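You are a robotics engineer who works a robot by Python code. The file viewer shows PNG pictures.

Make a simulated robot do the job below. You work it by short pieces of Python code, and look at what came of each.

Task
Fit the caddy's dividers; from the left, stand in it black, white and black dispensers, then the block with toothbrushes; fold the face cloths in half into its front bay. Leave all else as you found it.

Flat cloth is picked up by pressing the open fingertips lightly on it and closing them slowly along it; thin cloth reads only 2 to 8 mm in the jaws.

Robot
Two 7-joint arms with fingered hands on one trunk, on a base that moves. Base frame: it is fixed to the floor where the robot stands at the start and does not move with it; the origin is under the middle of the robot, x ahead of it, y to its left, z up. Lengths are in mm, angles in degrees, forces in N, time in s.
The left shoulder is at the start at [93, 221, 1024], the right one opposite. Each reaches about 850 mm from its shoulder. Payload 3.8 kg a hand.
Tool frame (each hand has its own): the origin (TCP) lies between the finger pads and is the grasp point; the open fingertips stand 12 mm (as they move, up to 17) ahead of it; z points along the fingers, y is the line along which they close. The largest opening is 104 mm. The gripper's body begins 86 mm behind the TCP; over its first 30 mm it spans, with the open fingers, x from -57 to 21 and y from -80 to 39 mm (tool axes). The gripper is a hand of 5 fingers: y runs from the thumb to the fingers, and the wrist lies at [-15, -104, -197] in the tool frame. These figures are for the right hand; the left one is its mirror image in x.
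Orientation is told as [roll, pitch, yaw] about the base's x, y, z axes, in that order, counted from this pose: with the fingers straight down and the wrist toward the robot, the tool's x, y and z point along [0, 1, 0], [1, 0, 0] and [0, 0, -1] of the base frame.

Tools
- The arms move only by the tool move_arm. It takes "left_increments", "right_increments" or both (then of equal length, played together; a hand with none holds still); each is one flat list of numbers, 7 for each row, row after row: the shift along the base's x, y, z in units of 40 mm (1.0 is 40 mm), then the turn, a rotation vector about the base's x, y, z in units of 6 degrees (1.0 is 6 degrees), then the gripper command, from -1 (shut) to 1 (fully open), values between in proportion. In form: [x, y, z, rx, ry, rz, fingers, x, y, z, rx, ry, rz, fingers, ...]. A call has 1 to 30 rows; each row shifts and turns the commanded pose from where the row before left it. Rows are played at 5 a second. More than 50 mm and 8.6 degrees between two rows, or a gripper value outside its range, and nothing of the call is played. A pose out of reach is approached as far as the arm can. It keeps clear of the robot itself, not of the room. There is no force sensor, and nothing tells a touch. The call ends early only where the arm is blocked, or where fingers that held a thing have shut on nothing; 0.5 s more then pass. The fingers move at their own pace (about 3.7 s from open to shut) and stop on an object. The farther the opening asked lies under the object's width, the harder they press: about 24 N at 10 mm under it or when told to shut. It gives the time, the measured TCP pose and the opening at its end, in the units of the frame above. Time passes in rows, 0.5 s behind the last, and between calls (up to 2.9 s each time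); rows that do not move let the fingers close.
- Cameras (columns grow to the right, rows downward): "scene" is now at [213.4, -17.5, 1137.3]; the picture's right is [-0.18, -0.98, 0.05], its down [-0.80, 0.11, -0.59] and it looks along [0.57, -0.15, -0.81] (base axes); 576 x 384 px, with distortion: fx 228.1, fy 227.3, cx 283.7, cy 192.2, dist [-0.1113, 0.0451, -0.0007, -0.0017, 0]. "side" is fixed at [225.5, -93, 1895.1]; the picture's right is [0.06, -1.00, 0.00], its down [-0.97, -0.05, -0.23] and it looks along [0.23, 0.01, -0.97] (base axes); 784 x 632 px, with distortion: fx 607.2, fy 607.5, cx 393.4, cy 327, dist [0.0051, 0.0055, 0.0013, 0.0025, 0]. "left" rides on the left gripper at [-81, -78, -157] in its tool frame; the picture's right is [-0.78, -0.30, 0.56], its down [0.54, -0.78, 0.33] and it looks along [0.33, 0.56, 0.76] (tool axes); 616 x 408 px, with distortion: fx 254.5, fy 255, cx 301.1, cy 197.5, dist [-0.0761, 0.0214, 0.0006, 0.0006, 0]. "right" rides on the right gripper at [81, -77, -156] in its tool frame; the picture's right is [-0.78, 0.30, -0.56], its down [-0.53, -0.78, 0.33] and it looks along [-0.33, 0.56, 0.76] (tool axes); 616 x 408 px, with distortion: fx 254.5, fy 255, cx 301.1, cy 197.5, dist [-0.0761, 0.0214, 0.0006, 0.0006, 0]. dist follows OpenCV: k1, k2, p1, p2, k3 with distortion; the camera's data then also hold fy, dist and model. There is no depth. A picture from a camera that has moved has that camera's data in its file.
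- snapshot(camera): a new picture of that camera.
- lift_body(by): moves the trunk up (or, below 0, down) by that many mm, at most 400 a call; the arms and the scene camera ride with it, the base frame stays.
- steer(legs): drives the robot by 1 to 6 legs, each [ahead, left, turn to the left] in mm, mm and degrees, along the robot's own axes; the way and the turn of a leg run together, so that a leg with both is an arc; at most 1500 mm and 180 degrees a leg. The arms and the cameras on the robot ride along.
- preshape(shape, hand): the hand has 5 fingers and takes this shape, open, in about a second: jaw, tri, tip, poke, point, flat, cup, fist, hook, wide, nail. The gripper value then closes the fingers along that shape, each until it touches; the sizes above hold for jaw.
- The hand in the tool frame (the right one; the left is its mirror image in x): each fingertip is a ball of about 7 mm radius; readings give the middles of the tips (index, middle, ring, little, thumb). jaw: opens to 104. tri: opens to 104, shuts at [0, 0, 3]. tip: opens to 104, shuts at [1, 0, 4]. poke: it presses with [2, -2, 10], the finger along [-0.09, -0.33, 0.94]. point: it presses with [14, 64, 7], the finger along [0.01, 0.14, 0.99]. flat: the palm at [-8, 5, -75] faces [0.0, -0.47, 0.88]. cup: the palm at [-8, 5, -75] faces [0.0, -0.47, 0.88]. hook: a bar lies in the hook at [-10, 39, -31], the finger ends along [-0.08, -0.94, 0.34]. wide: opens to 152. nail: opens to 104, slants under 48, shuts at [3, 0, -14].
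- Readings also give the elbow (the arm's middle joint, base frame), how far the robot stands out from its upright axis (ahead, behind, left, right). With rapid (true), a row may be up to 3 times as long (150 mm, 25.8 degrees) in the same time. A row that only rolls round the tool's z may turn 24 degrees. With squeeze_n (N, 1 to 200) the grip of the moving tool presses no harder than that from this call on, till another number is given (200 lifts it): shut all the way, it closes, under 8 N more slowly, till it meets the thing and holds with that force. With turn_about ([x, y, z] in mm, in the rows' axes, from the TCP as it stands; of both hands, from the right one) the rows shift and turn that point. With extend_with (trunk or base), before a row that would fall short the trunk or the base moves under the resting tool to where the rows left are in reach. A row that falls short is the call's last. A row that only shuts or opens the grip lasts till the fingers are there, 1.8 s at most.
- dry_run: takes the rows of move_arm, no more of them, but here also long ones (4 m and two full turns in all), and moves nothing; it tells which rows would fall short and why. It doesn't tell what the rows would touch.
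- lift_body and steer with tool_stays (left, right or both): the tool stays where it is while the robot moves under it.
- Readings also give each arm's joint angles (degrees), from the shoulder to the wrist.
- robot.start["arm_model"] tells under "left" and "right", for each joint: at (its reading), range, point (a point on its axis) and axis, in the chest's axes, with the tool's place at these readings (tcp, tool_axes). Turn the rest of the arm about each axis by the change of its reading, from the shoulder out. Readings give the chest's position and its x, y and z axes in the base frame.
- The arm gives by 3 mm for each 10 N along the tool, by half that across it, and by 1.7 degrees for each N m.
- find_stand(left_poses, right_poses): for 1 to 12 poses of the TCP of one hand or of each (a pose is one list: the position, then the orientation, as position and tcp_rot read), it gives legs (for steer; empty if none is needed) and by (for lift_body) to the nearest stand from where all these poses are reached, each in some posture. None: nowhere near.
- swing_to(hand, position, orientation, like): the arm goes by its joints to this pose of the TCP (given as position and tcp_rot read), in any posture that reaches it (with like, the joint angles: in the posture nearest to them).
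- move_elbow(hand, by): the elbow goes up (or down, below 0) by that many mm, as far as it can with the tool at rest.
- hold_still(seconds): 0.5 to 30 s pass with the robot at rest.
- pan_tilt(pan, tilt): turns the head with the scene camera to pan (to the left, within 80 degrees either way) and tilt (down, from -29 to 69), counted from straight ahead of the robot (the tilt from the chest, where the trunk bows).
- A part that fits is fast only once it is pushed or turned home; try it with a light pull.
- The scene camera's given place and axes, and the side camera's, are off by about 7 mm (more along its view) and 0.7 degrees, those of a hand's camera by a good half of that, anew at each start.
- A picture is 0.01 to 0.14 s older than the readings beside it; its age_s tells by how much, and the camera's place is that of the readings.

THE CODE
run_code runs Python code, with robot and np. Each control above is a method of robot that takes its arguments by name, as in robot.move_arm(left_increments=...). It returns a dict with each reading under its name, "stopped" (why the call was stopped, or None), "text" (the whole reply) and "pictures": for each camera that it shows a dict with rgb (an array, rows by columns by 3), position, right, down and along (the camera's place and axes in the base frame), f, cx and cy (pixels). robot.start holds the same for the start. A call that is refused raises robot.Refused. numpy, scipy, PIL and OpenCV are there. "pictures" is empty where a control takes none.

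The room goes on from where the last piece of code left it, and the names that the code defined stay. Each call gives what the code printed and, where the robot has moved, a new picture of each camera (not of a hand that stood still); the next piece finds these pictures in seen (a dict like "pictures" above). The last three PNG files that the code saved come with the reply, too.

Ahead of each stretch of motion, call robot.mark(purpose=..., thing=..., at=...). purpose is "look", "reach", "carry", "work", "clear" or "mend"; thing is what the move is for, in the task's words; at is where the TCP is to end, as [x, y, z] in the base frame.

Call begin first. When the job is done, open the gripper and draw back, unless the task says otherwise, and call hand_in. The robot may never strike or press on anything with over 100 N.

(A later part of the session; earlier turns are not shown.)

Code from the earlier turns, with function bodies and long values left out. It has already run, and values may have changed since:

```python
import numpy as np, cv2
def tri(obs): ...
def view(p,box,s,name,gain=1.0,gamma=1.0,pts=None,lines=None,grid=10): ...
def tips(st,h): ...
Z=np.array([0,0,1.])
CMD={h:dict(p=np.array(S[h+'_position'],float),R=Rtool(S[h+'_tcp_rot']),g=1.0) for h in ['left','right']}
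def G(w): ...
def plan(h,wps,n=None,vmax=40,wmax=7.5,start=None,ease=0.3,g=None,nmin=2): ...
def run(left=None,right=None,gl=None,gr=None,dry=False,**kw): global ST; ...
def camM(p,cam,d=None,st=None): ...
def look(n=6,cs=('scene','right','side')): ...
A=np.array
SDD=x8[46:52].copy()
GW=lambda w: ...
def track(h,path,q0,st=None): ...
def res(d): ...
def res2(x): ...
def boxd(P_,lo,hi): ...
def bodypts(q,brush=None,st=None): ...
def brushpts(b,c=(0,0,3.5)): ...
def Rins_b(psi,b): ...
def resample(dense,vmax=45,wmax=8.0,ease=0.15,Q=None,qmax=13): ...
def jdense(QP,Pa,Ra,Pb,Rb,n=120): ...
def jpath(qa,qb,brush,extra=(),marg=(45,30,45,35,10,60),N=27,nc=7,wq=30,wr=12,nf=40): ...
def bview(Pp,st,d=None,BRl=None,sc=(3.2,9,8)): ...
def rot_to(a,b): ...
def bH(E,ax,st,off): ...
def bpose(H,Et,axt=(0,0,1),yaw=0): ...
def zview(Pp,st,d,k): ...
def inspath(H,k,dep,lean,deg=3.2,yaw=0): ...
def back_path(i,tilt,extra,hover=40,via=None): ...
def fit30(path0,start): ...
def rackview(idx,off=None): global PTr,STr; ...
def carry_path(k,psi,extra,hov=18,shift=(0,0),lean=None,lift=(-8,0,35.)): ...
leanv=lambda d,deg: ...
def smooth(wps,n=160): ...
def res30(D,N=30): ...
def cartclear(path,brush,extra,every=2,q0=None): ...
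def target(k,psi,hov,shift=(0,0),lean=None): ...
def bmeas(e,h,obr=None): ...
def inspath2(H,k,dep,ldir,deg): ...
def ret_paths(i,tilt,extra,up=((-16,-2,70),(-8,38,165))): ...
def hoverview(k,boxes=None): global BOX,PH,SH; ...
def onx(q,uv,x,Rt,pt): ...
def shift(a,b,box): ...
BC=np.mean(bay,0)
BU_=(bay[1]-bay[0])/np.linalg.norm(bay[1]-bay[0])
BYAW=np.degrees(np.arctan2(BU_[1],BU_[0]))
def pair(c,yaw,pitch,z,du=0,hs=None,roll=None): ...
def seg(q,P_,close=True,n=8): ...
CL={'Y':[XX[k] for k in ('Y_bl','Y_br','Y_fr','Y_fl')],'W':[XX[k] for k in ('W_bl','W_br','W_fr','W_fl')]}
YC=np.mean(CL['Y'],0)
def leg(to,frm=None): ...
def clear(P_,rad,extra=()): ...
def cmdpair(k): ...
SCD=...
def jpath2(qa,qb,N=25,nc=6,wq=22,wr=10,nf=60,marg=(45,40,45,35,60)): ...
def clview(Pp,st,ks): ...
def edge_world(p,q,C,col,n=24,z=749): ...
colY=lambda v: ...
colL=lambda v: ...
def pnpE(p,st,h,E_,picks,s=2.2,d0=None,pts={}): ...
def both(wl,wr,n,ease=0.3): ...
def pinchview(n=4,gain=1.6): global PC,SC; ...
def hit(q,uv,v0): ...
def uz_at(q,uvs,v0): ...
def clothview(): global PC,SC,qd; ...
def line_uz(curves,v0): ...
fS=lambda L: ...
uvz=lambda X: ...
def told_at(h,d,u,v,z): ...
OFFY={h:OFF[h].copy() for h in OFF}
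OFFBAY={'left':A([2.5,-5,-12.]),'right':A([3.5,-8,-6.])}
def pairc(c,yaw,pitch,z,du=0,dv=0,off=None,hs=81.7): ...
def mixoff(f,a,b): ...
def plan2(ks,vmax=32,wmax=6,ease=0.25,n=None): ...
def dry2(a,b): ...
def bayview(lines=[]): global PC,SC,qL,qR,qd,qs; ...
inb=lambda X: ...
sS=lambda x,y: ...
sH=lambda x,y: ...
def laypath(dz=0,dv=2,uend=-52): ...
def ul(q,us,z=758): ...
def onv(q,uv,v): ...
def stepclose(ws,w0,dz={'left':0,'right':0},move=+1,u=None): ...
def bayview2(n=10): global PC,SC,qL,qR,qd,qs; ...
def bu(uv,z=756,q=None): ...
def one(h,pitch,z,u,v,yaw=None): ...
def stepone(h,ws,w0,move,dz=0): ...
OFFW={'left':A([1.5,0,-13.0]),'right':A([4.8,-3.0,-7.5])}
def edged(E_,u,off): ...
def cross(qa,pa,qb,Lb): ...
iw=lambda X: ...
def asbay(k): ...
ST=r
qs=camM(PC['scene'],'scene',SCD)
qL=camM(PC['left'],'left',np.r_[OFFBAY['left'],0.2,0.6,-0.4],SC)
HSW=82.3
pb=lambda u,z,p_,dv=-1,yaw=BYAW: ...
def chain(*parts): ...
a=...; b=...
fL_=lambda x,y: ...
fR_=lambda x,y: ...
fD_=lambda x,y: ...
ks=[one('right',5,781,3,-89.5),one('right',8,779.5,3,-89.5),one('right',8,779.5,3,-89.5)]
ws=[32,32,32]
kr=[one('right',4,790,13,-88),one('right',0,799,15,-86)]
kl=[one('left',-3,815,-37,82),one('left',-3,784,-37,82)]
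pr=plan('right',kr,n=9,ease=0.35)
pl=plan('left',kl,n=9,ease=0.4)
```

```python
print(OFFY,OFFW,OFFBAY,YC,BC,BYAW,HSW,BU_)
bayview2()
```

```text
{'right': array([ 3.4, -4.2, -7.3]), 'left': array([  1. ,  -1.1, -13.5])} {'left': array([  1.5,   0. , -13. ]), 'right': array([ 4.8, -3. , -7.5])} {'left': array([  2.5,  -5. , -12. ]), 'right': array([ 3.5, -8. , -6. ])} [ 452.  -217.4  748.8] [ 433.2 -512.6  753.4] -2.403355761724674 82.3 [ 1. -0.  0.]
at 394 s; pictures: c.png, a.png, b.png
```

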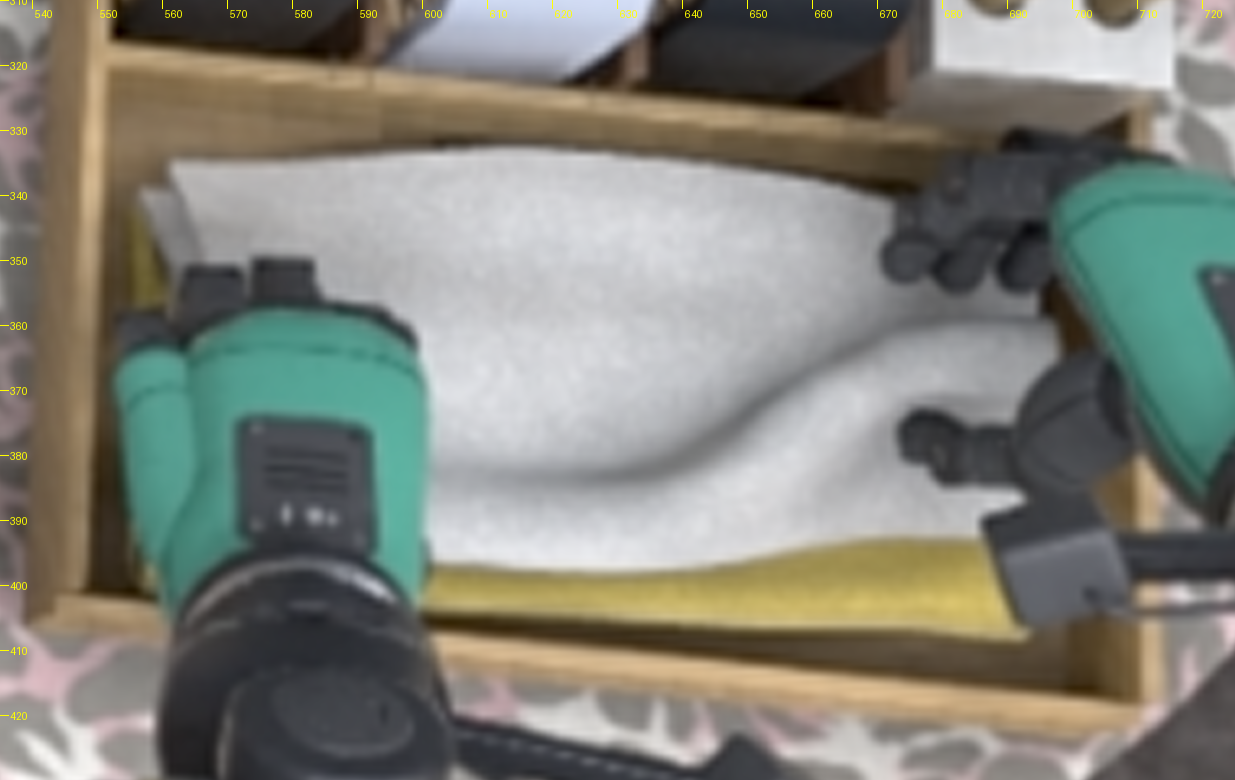

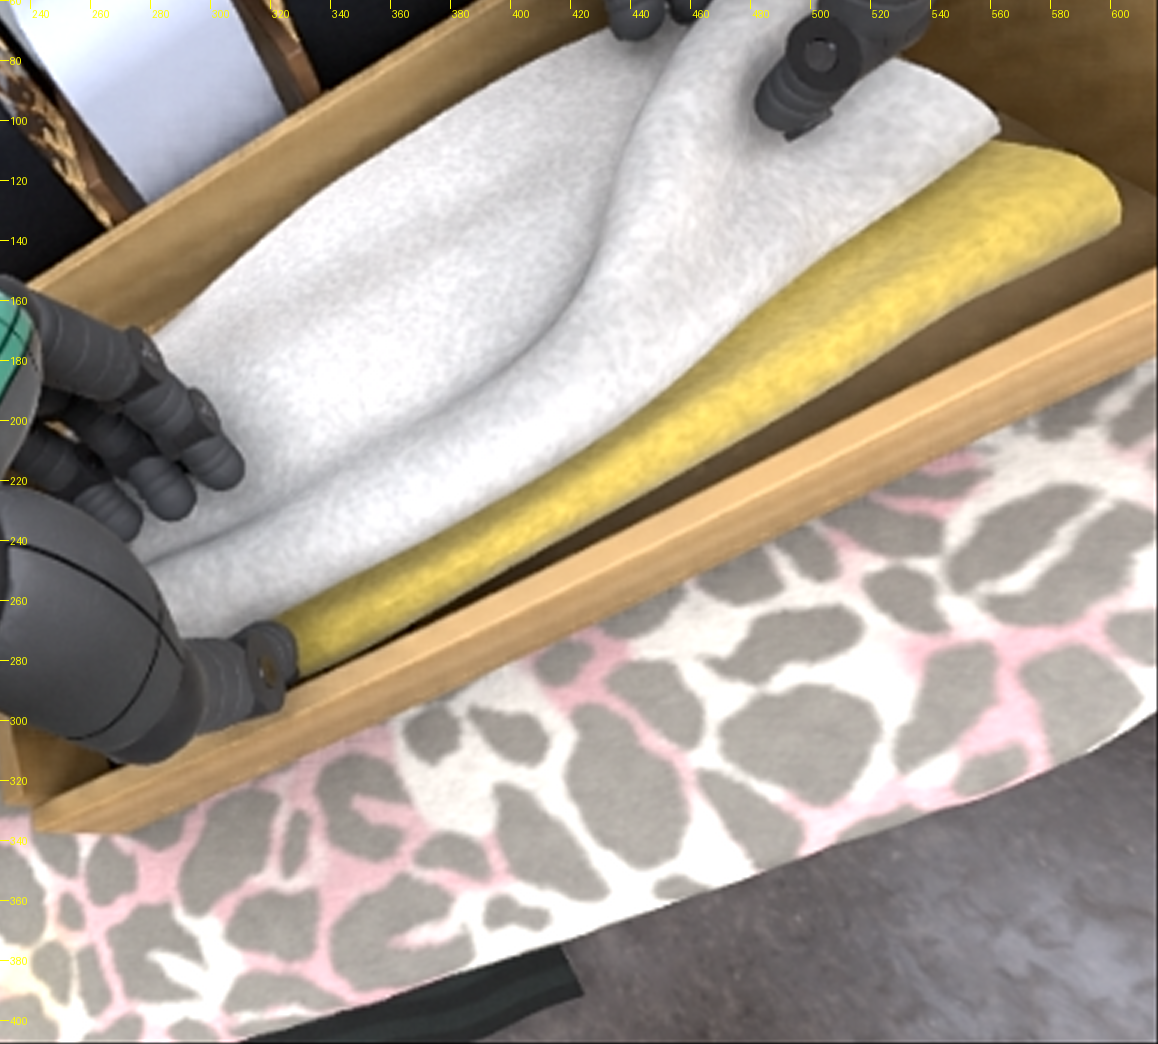

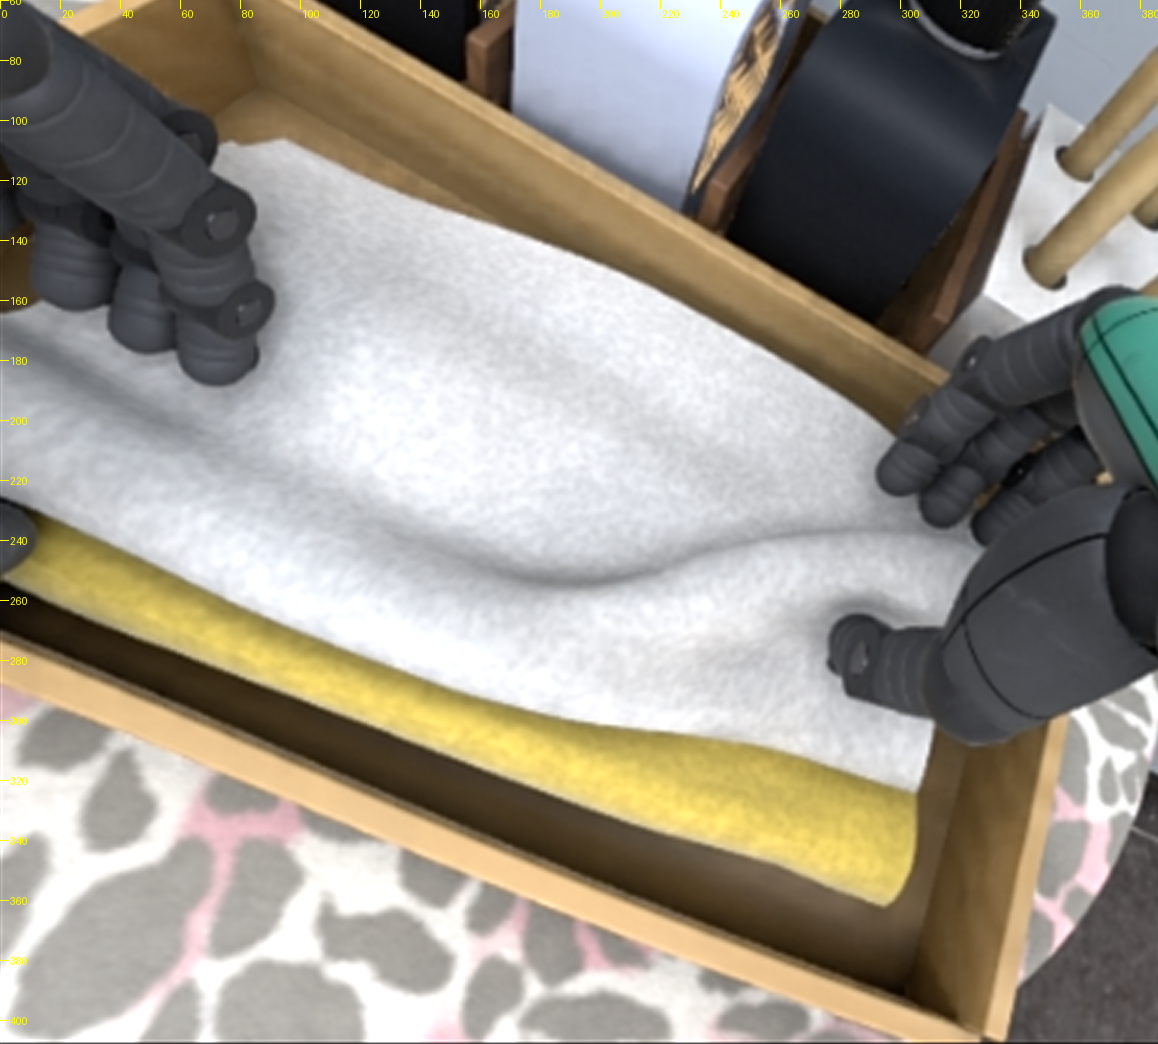

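```python
for h in ('left','right'):
    print(h,[inb(t) for t in tips(ST,h)+OFFBAY[h]])
print(CL)
```

```text
left [[-11.3, 76.6, 784.1], [-10.2, 92.8, 781.2], [-9.6, 110.1, 782.8], [-8.3, 126.4, 791.7], [-61.9, 82.2, 782.7]]
right [[39.2, -78.6, 795.4], [39.5, -96.2, 793.0], [41.2, -111.7, 794.8], [42.8, -128.6, 803.9], [-9.2, -85.7, 795.1]]
{'Y': [array([ 586.9, -100.6,  748.8]), array([ 569.8, -352.4,  748.7]), array([ 317.4, -334.7,  749.1]), array([333.8, -82. , 748.7])], 'W': [array([603.5, 167. , 749.1]), array([586.5, -85.7, 748.9]), array([334.2, -67.5, 748.8]), array([351.4, 184.2, 748.9])], 'L': [array([611.7, 464.3, 749. ]), array([615.9, 211.3, 749. ]), array([363.5, 208.1, 749. ]), array([358., 460., 749.])]}
at 394 s; pictures: none, as the robot has not moved
```

```python
robot.mark(purpose='mend',thing='white face cloth',at=[415,-425,796])
pl,Rl=CMD['left']['p'].copy(),CMD['left']['R'].copy(); pr,Rr=CMD['right']['p'].copy(),CMD['right']['R'].copy()
wl=[32,26,20,14,0,0,0,0]; sh=[3,6,9,12,14.5,17,17,17]
L_=[(pl+BU_*s,Rl) for s in sh]
wr=[34,28,21,14,0,0,0,0]
R_=[(pr+Z*d,Rr) for d in [-3,-5,-5,-5,-5,-5,-5,-5]]
r=run(left=L_,right=R_,gl=[G(w) for w in wl],gr=[GW(w) for w in wr])
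for h in ('left','right'): print(h,ST[h+'_width'],[inb(t) for t in tips(ST,h)+OFFBAY[h]])
bayview2(6)
```

```text
t 396.3 stopped None base [-161.8, -396.6, -4.0] chest [-111.7, -399.0, 1036.3]
left [414.2, -423.2, 797.3] [-9.1, -3.0, -2.3] w 12.2 err [0.  1.7 1.3] q [103.9, 34.0, -93.4, 108.5, 47.0, -70.7, 87.1] elb [206.9, -58.1, 1010.0]
right [441.4, -590.4, 800.1] [9.5, -0.3, -1.8] w 0.0 err [0.3 0.8 0.1] q [95.1, 54.3, -81.1, 105.4, 58.3, -61.0, 58.1] elb [89.1, -854.1, 989.9]
left 12.2 [[-5.1, 75.9, 782.7], [-7.5, 94.5, 781.7], [-9.1, 110.7, 781.8], [-8.6, 126.9, 790.6], [-20.9, 81.1, 786.6]]
right 0.0 [[20.7, -78.8, 790.0], [20.4, -94.5, 788.4], [15.7, -112.4, 788.7], [18.4, -129.0, 799.0], [2.3, -84.0, 789.9]]
at 397 s; pictures: scene, right, left, side, c.png, a.png, b.png
```

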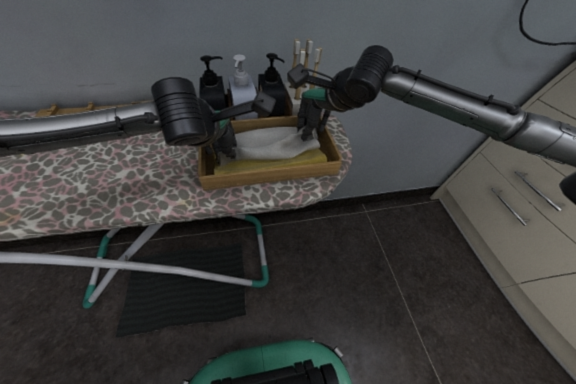

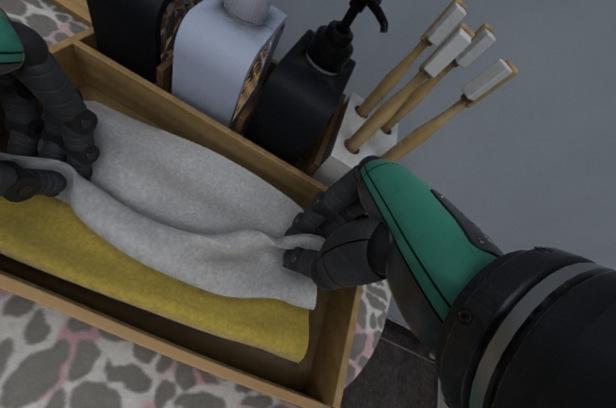

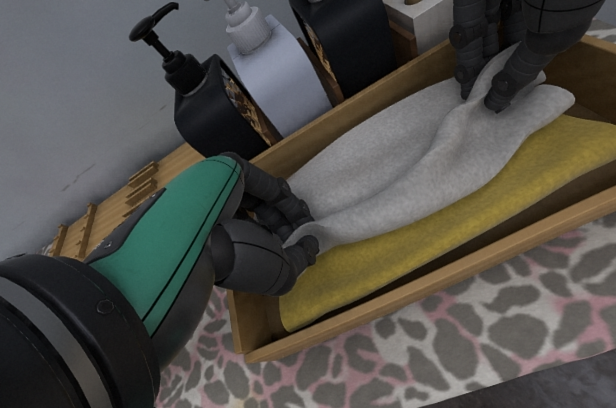

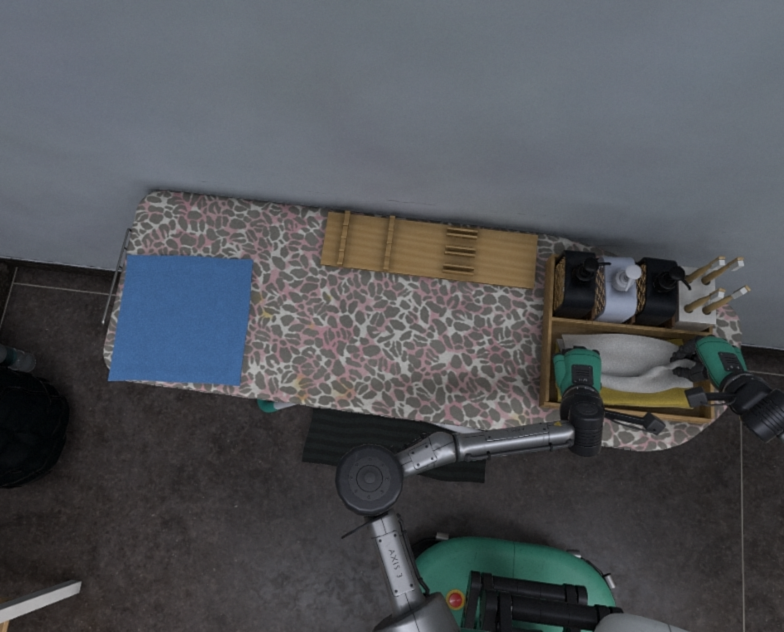

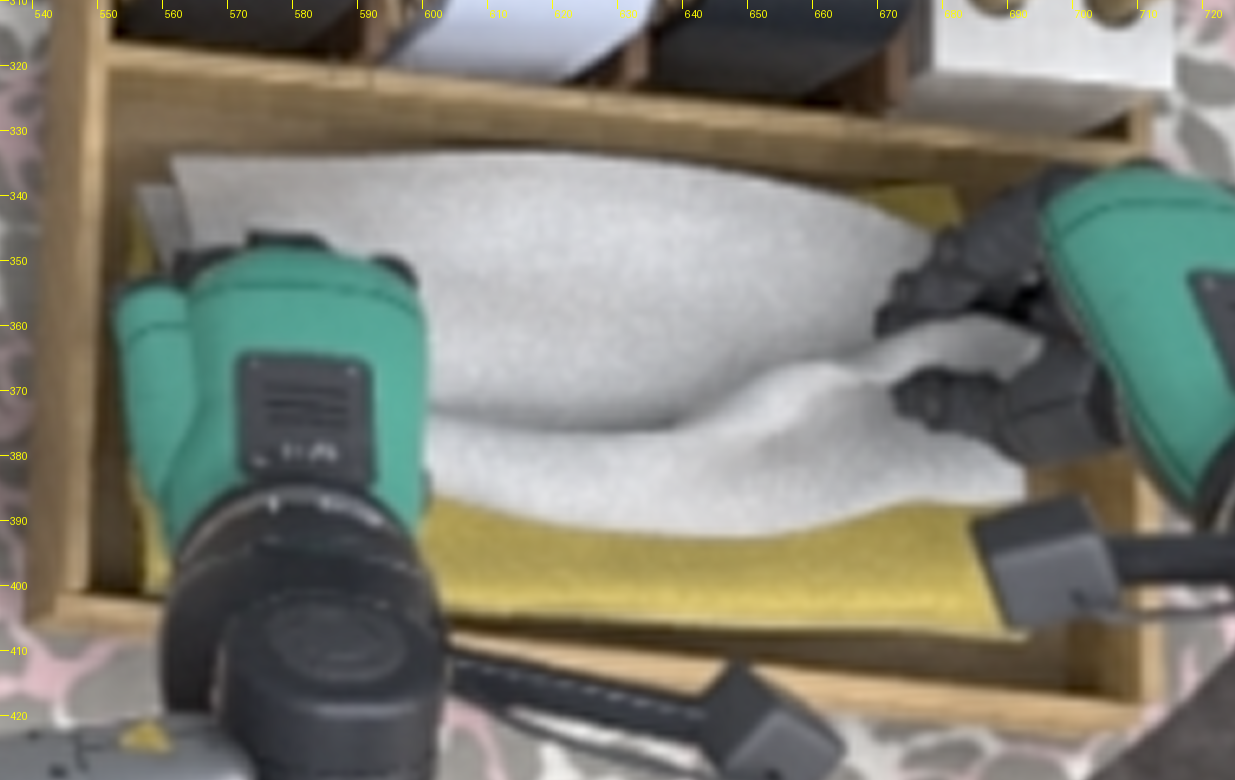

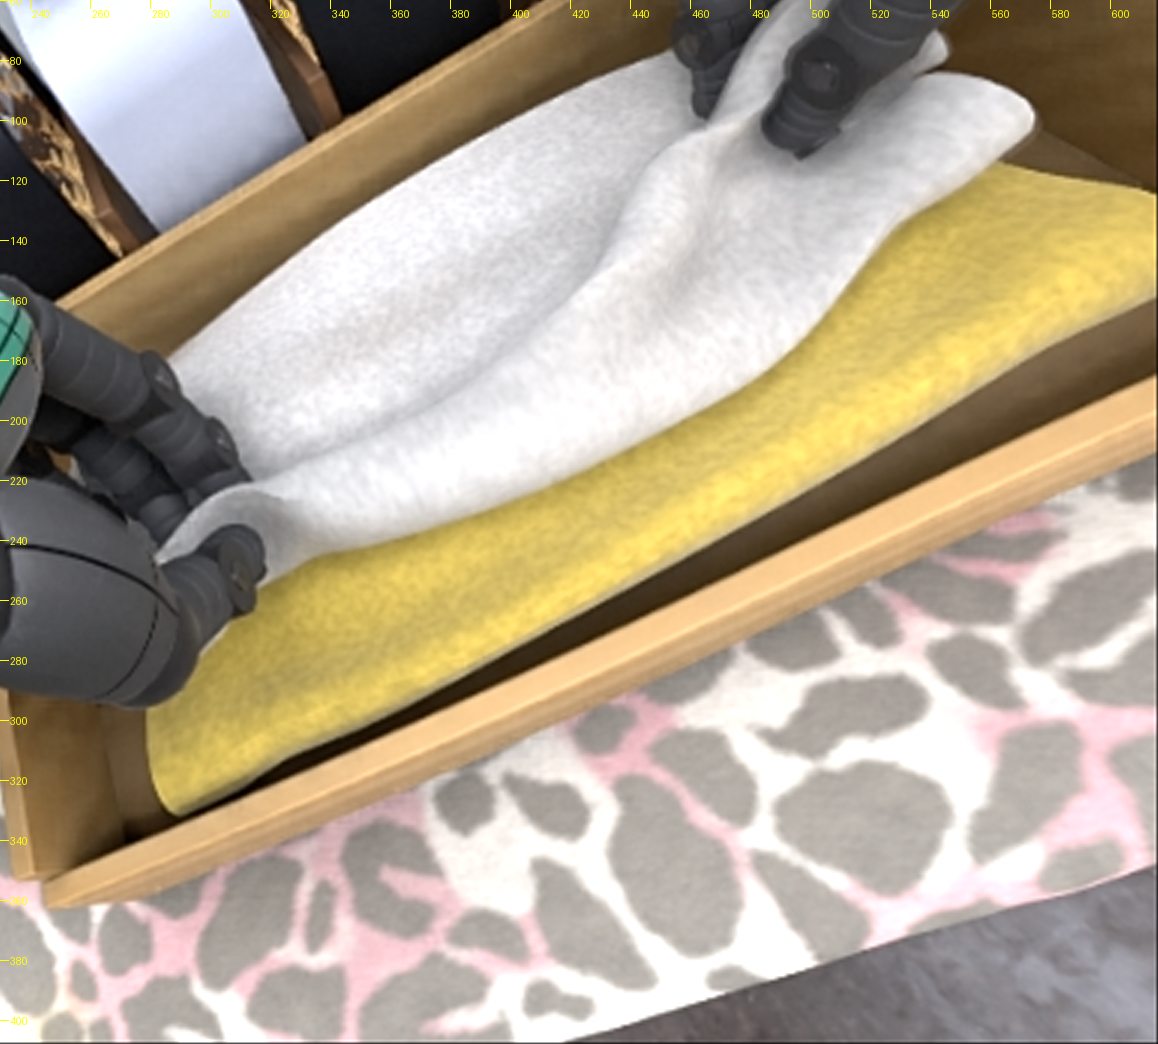

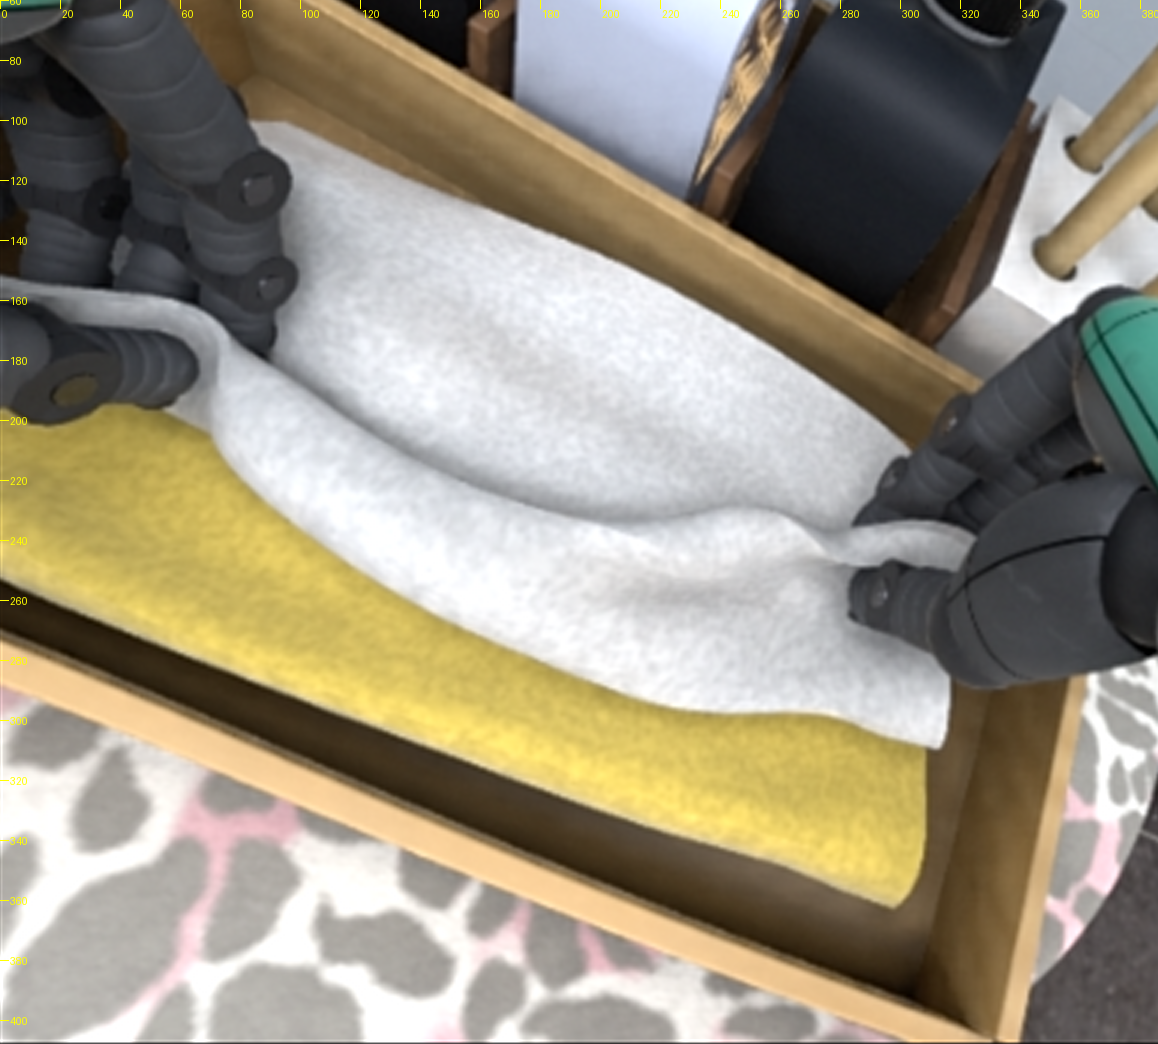

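```python
def two(pl_,zl,ul,vl,pr_,zr,ur,vr): return {'left':one('left',pl_,zl,ul,vl),'right':one('right',pr_,zr,ur,vr)}
ks=[two(-5,815,-10,82,-3,822,13,-86),two(-8,860,2,82,-7,862,13,-86),two(-10,920,10,82.5,-10,920,12,-86.5),two(-10,1010,8,82.5,-10,1010,8,-86.5)]
L_,R_=plan2(ks,vmax=26)
robot.mark(purpose='mend',thing='white face cloth',at=list(np.round(ks[-1]['right'][0])))
print(len(L_)); r=run(left=L_,right=R_,gl=[-1]*len(L_),gr=[-1]*len(L_))
PC=look(5,('left','right','scene','side')); SC=ST; qd=camM(PC['side'],'side',SDD); qs=camM(PC['scene'],'scene',SCD)
view(qs,(170,0,390,220),5,'c.png',gain=1.4,gamma=0.8,grid=20)
view(PC['left'],(0,0,616,408),2,'a.png',gain=1.4,gamma=0.8,grid=50); view(PC['right'],(0,0,616,408),2,'b.png',gain=1.4,gamma=0.8,grid=50)
```

```text
13
t 399.9 stopped None base [-161.8, -396.6, -4.0] chest [-111.9, -398.8, 1037.0]
left [441.8, -424.0, 1022.9] [-9.0, -9.9, -2.5] w 9.5 err [-0.4  1.5  0.9] q [122.7, 30.5, -80.4, 99.2, 64.8, -81.5, 73.0] elb [202.0, -73.9, 1103.0]
right [434.7, -591.3, 1015.5] [9.4, -10.4, -2.0] w 0.0 err [ 0.6  0.1 -0.5] q [112.3, 54.1, -69.4, 107.4, 68.7, -76.5, 54.1] elb [89.0, -853.9, 1054.0]
at 401 s; pictures: scene, right, left, side, c.png, a.png, b.png
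```

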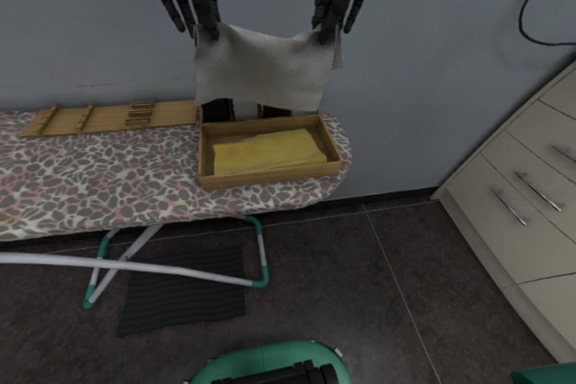

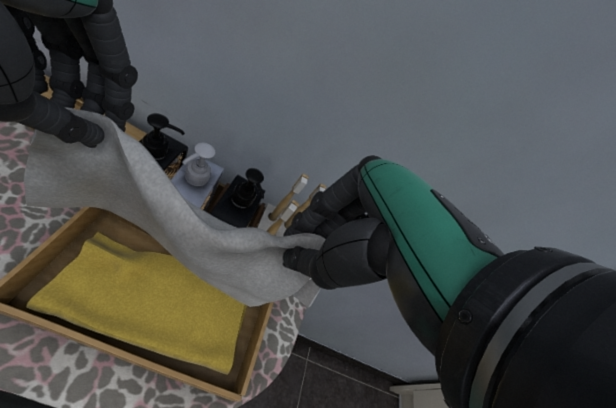

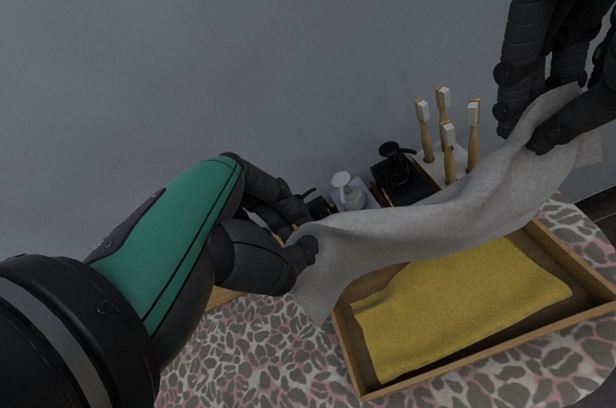

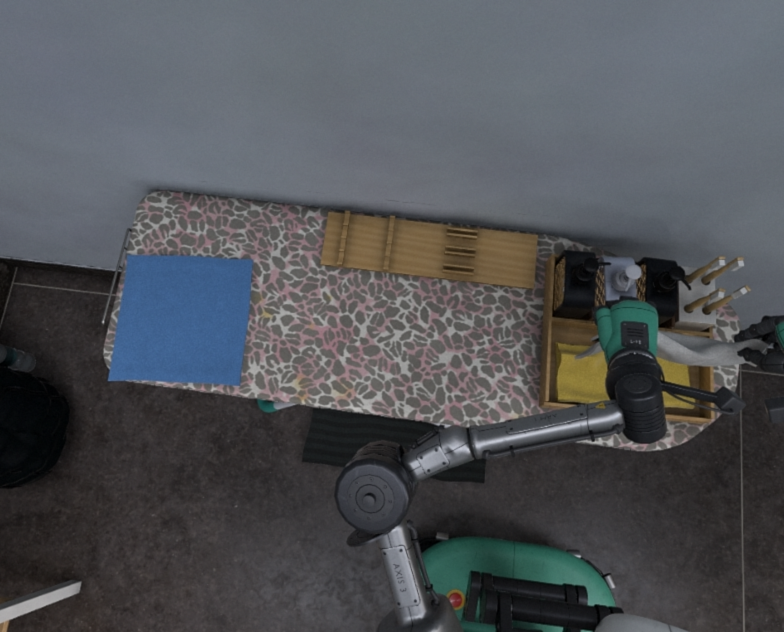

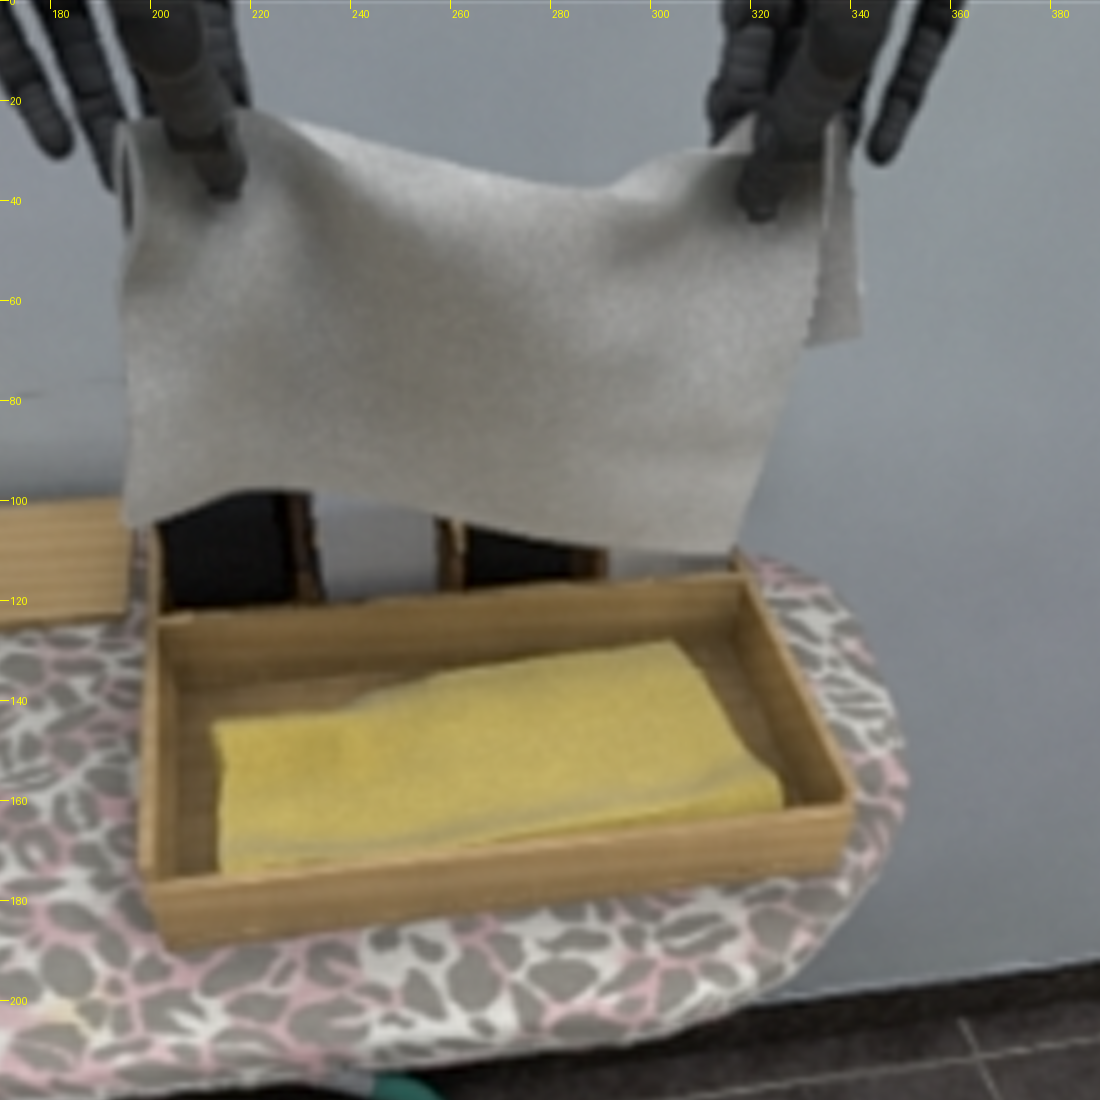

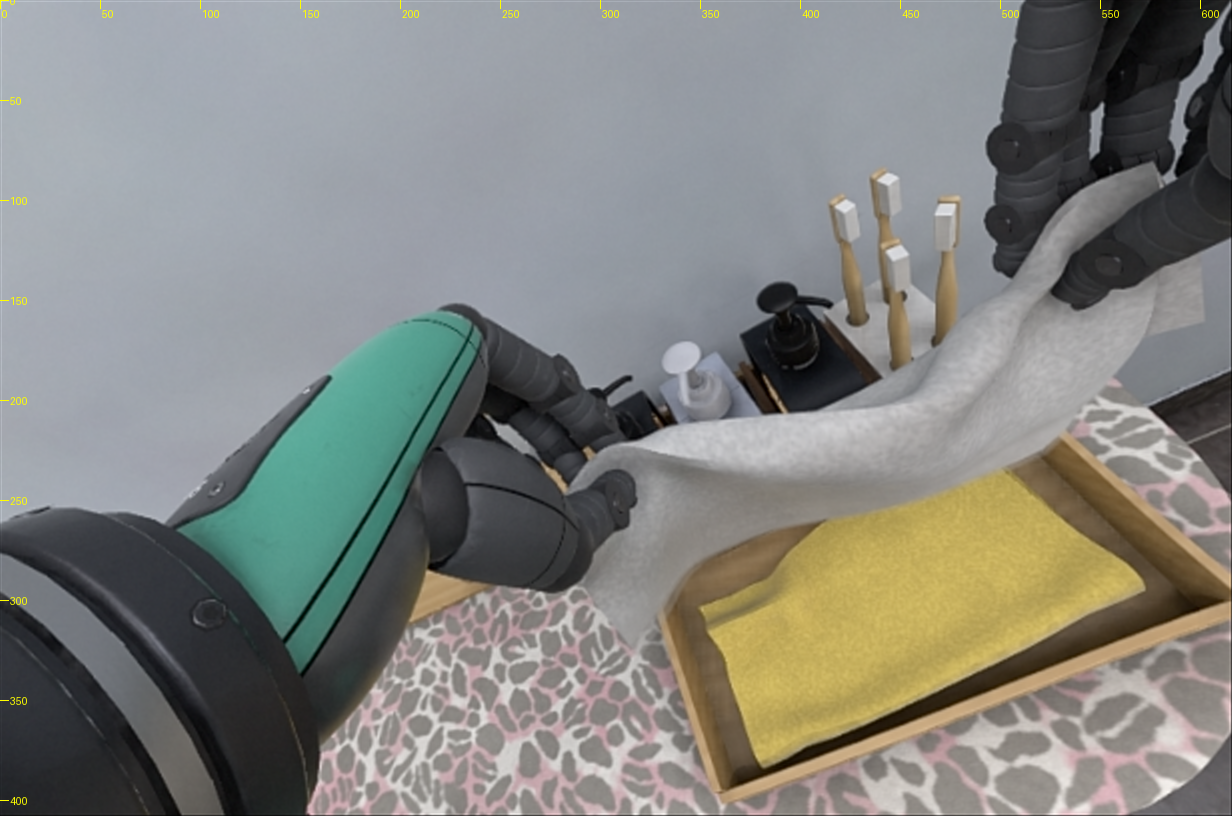

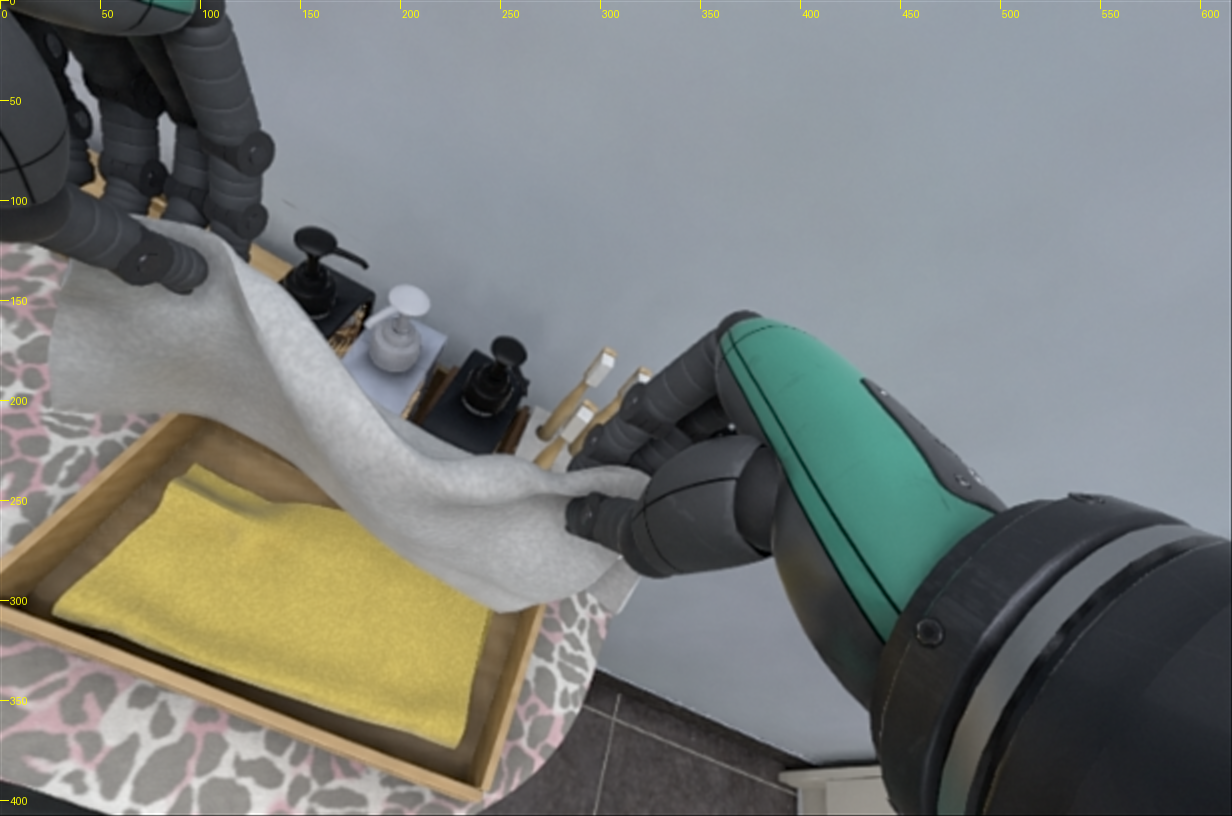

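```python
qL=camM(PC['left'],'left',np.r_[OFFBAY['left'],0.2,0.6,-0.4],SC); qR=camM(PC['right'],'right',np.r_[OFFBAY['right'],-0.4,-0.3,-0.5],SC)
for nm,ob in {'BL':[(qs,(195,105.4)),(qL,(318.5,324)),(qR,(26,204))],'BR':[(qs,(316.6,110.6)),(qR,(251,306))],'TR':[(qs,(342.4,67.4)),(qL,(602,160)),(qR,(310,306.5))]}.items():
    X,e=tri([(q,A(u)) for q,u in ob]); print(nm,inb(X),e)
for h in ('left','right'): print(h,inb(A(ST[h+'_position'])+OFFBAY[h]))
view(qd,(540,280,784,440),5,'c.png',gain=1.4,gamma=0.8,grid=20)
view(qs,(180,0,260,120),9,'a.png',gain=1.6,gamma=0.8,grid=10)
```

```text
BL [-15.6, 130.0, 904.0] [array([0.7, 0.3]), array([-0.8, -0.7]), array([-1.5,  0.1])]
BR [4.6, -105.7, 860.6] [array([-0.9, -0. ]), array([1.2, 1.1])]
TR [-12.6, -130.8, 960.9] [array([-1.1,  0.4]), array([ 0.9, -3.4]), array([-0.3,  2.2])]
left [7.6, 84.0, 1010.9]
right [8.6, -86.4, 1009.5]
at 401 s; pictures: c.png, a.png
```

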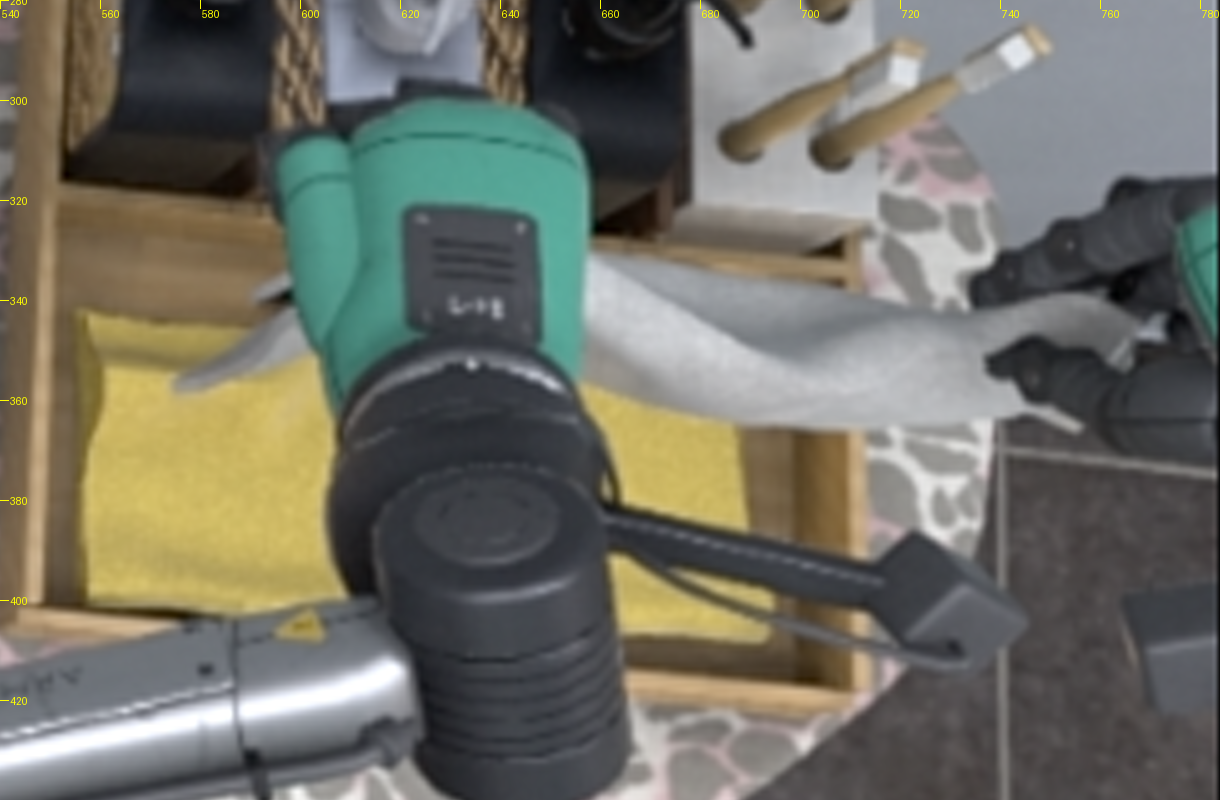

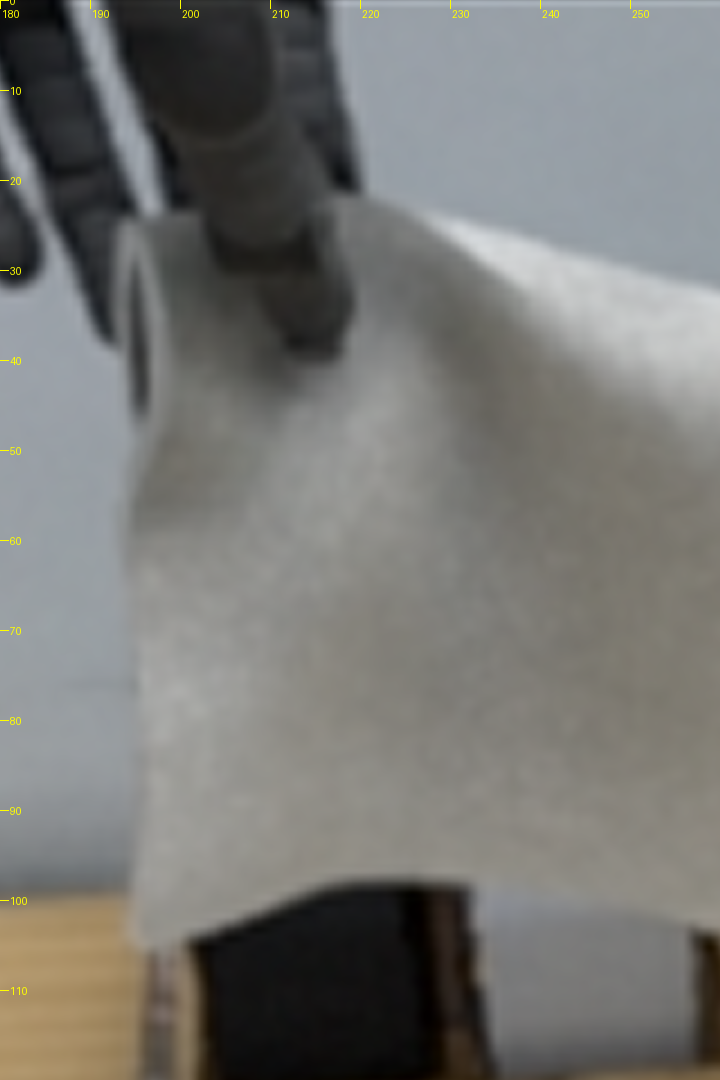

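```python
VC=328
def oneb(h,pitch,hh,u,v,vc=None,off=None):
    s=1 if h=='left' else -1
    return pairc(BC,BYAW,pitch,747+hh,du=u,dv=(VC if vc is None else vc)+v-s*81.7,off=off or OFFY)[h]
def twob(a,b,D=169,vc=None,off=None):
    """a,b=(u,h,pitch) of left and right; the hands stay D apart"""
    s=np.sqrt(D**2-(a[0]-b[0])**2-(a[1]-b[1])**2); s=min(s,168)
    return {'left':oneb('left',a[2],a[1],a[0],s/2,vc,off),'right':oneb('right',b[2],b[1],b[0],-s/2,vc,off)}
k1=[twob((15,245,-12),(15,262,-12),vc=110,off=OFFBAY),twob((45,200,-18),(45,232,-18),vc=250),twob((92,138,-25),(92,176,-25))]
k2=[twob((76,108,-25),(72,143,-25)),twob((52,88,-25),(46,117,-27))]
L_,R_=chain((k1,dict(vmax=30,ease=0.35)))
n1=len(L_)
L2,R2=chain((k1,dict(vmax=30,ease=0.35)),(k2,dict(vmax=14)))
L_=L2[:n1]+[L2[n1-1]]*3+L2[n1:]; R_=R2[:n1]+[R2[n1-1]]*3+R2[n1:]
print(len(L_))
r=run(left=L_,right=R_,gl=[-1]*len(L_),gr=[-1]*len(L_),dry=True)
kf=twob((-20,27,-10),(33,18,8))
a,b=chain((k1,dict(vmax=100,wmax=20)),([kf],dict(vmax=60,wmax=20)))
r=run(left=a,right=b,gl=[-1]*len(a),gr=[-1]*len(a),dry=True)
```

```text
31
Traceback (most recent call last):
  File "code267", line 16, in <module>
    r=run(left=L_,right=R_,gl=[-1]*len(L_),gr=[-1]*len(L_),dry=True)
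  File "code8", line 49, in run
    r=robot.dry_run(**a); print(r['text']); return r
Refused: increments must be a list of 7 to 210 entries
at 401 s; pictures: none, as the robot has not moved
```

```python
L_,R_=chain((k1,dict(vmax=34,ease=0.35)))
n1=len(L_)
L2,R2=chain((k1,dict(vmax=34,ease=0.35)),(k2,dict(vmax=15)))
L_=L2[:n1]+[L2[n1-1]]*3+L2[n1:]; R_=R2[:n1]+[R2[n1-1]]*3+R2[n1:]
print(len(L_))
r=run(left=L_,right=R_,gl=[-1]*len(L_),gr=[-1]*len(L_),dry=True)
kf=twob((-20,27,-10),(33,18,8))
a,b=chain((k1,dict(vmax=100,wmax=20)),([kf],dict(vmax=60,wmax=20)))
r=run(left=a,right=b,gl=[-1]*len(a),gr=[-1]*len(a),dry=True)
for p,_ in R_: print(inb(p+OFFY['right']),end=' ')
```

```text
29
every row is in reach
left fingertips at the last pose, as now bent (base frame): [[516.0, -109.0, 853.0], [515.0, -91.0, 851.0], [511.0, -75.0, 849.0], [510.0, -57.0, 858.0], [500.0, -104.0, 851.0]]
right fingertips at the last pose, as now bent (base frame): [[495.0, -259.0, 871.0], [493.0, -276.0, 867.0], [488.0, -292.0, 867.0], [484.0, -309.0, 877.0], [479.0, -264.0, 864.0]]
every row is in reach
left fingertips at the last pose, as now bent (base frame): [[444.0, -109.0, 788.0], [442.0, -91.0, 786.0], [438.0, -75.0, 785.0], [440.0, -57.0, 795.0], [428.0, -104.0, 790.0]]
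right fingertips at the last pose, as now bent (base frame): [[481.0, -255.0, 768.0], [477.0, -273.0, 765.0], [472.0, -288.0, 767.0], [474.0, -305.0, 777.0], [463.0, -261.0, 770.0]]
[7.7, -80.2, 1008.7] [7.8, -72.6, 1008.7] [8.1, -60.0, 1008.7] [8.8, -42.4, 1008.6] [10.2, -20.0, 1008.4] [12.4, 7.1, 1008.0] [15.6, 37.7, 1007.4] [20.1, 68.7, 1004.4] [26.1, 99.7, 998.7] [33.3, 129.6, 991.1] [41.7, 157.5, 982.3] [51.4, 182.8, 972.2] [62.1, 203.5, 959.8] [72.1, 219.5, 947.6] [80.5, 231.3, 937.2] [86.8, 239.4, 929.4] [90.7, 244.1, 924.6] [92.0, 245.7, 923.0] [92.0, 245.7, 923.0] [92.0, 245.7, 923.0] [92.0, 245.7, 923.0] [90.6, 245.6, 920.1] [86.3, 245.6, 911.6] [79.7, 245.5, 900.8] [72.5, 245.4, 890.7] [64.6, 245.2, 881.2] [55.7, 245.0, 872.3] [48.5, 244.9, 866.0] [46.0, 244.8, 864.0]
at 401 s; pictures: scene, side
```

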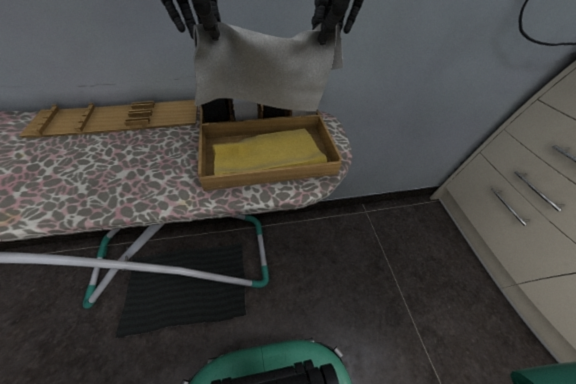

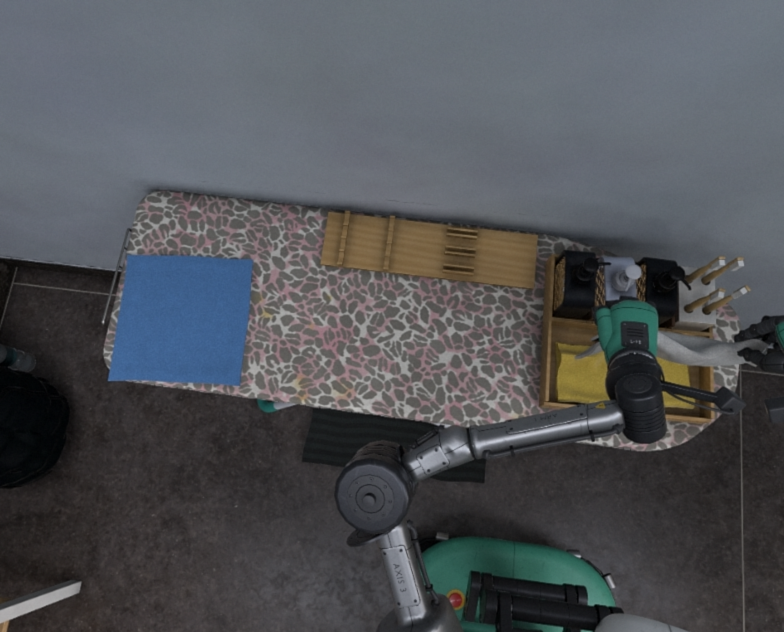

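```python
robot.mark(purpose='mend',thing='white face cloth',at=list(np.round(R_[-1][0])))
r=run(left=L_,right=R_,gl=[-1]*len(L_),gr=[-1]*len(L_))
def inw(X): a=inb(X); return [a[0],round(a[1]-VC,1),round(a[2]-747,1)]
def boardview(n=6,box=(385,285,545,425)):
    global PC,SC,qd,qs,qL,qR
    PC=look(n,('left','right','scene','side')); SC=ST; qd=camM(PC['side'],'side',SDD); qs=camM(PC['scene'],'scene',SCD)
    qL=camM(PC['left'],'left',np.r_[OFFY['left'],0.2,0.6,-0.4],SC); qR=camM(PC['right'],'right',np.r_[OFFY['right'],-0.4,-0.3,-0.5],SC)
    view(qd,box,6.5,'c.png',gain=1.4,gamma=0.8,grid=10)
    view(qL,(230,20,616,408),2.6,'a.png',gain=1.7,gamma=0.9,grid=20); view(qR,(0,20,386,408),2.6,'b.png',gain=1.7,gamma=0.9,grid=20)
boardview()
```

```text
t 407.6 stopped None base [-161.8, -396.6, -4.0] chest [-112.2, -398.6, 1037.5]
left [501.4, -101.8, 848.9] [-9.4, -24.8, -2.2] w 9.6 err [-0.   1.1  0.4] q [93.3, 80.5, -82.8, 108.2, 46.6, -29.9, 54.9] elb [33.9, 97.0, 1012.1]
right [486.5, -265.3, 871.4] [9.1, -27.4, -1.7] w 0.0 err [0.5 0.5 0.1] q [104.9, 1.7, -93.1, 82.9, 23.7, -71.8, 94.0] elb [205.1, -620.1, 1015.0]
at 408 s; pictures: scene, right, left, side, c.png, a.png, b.png
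```

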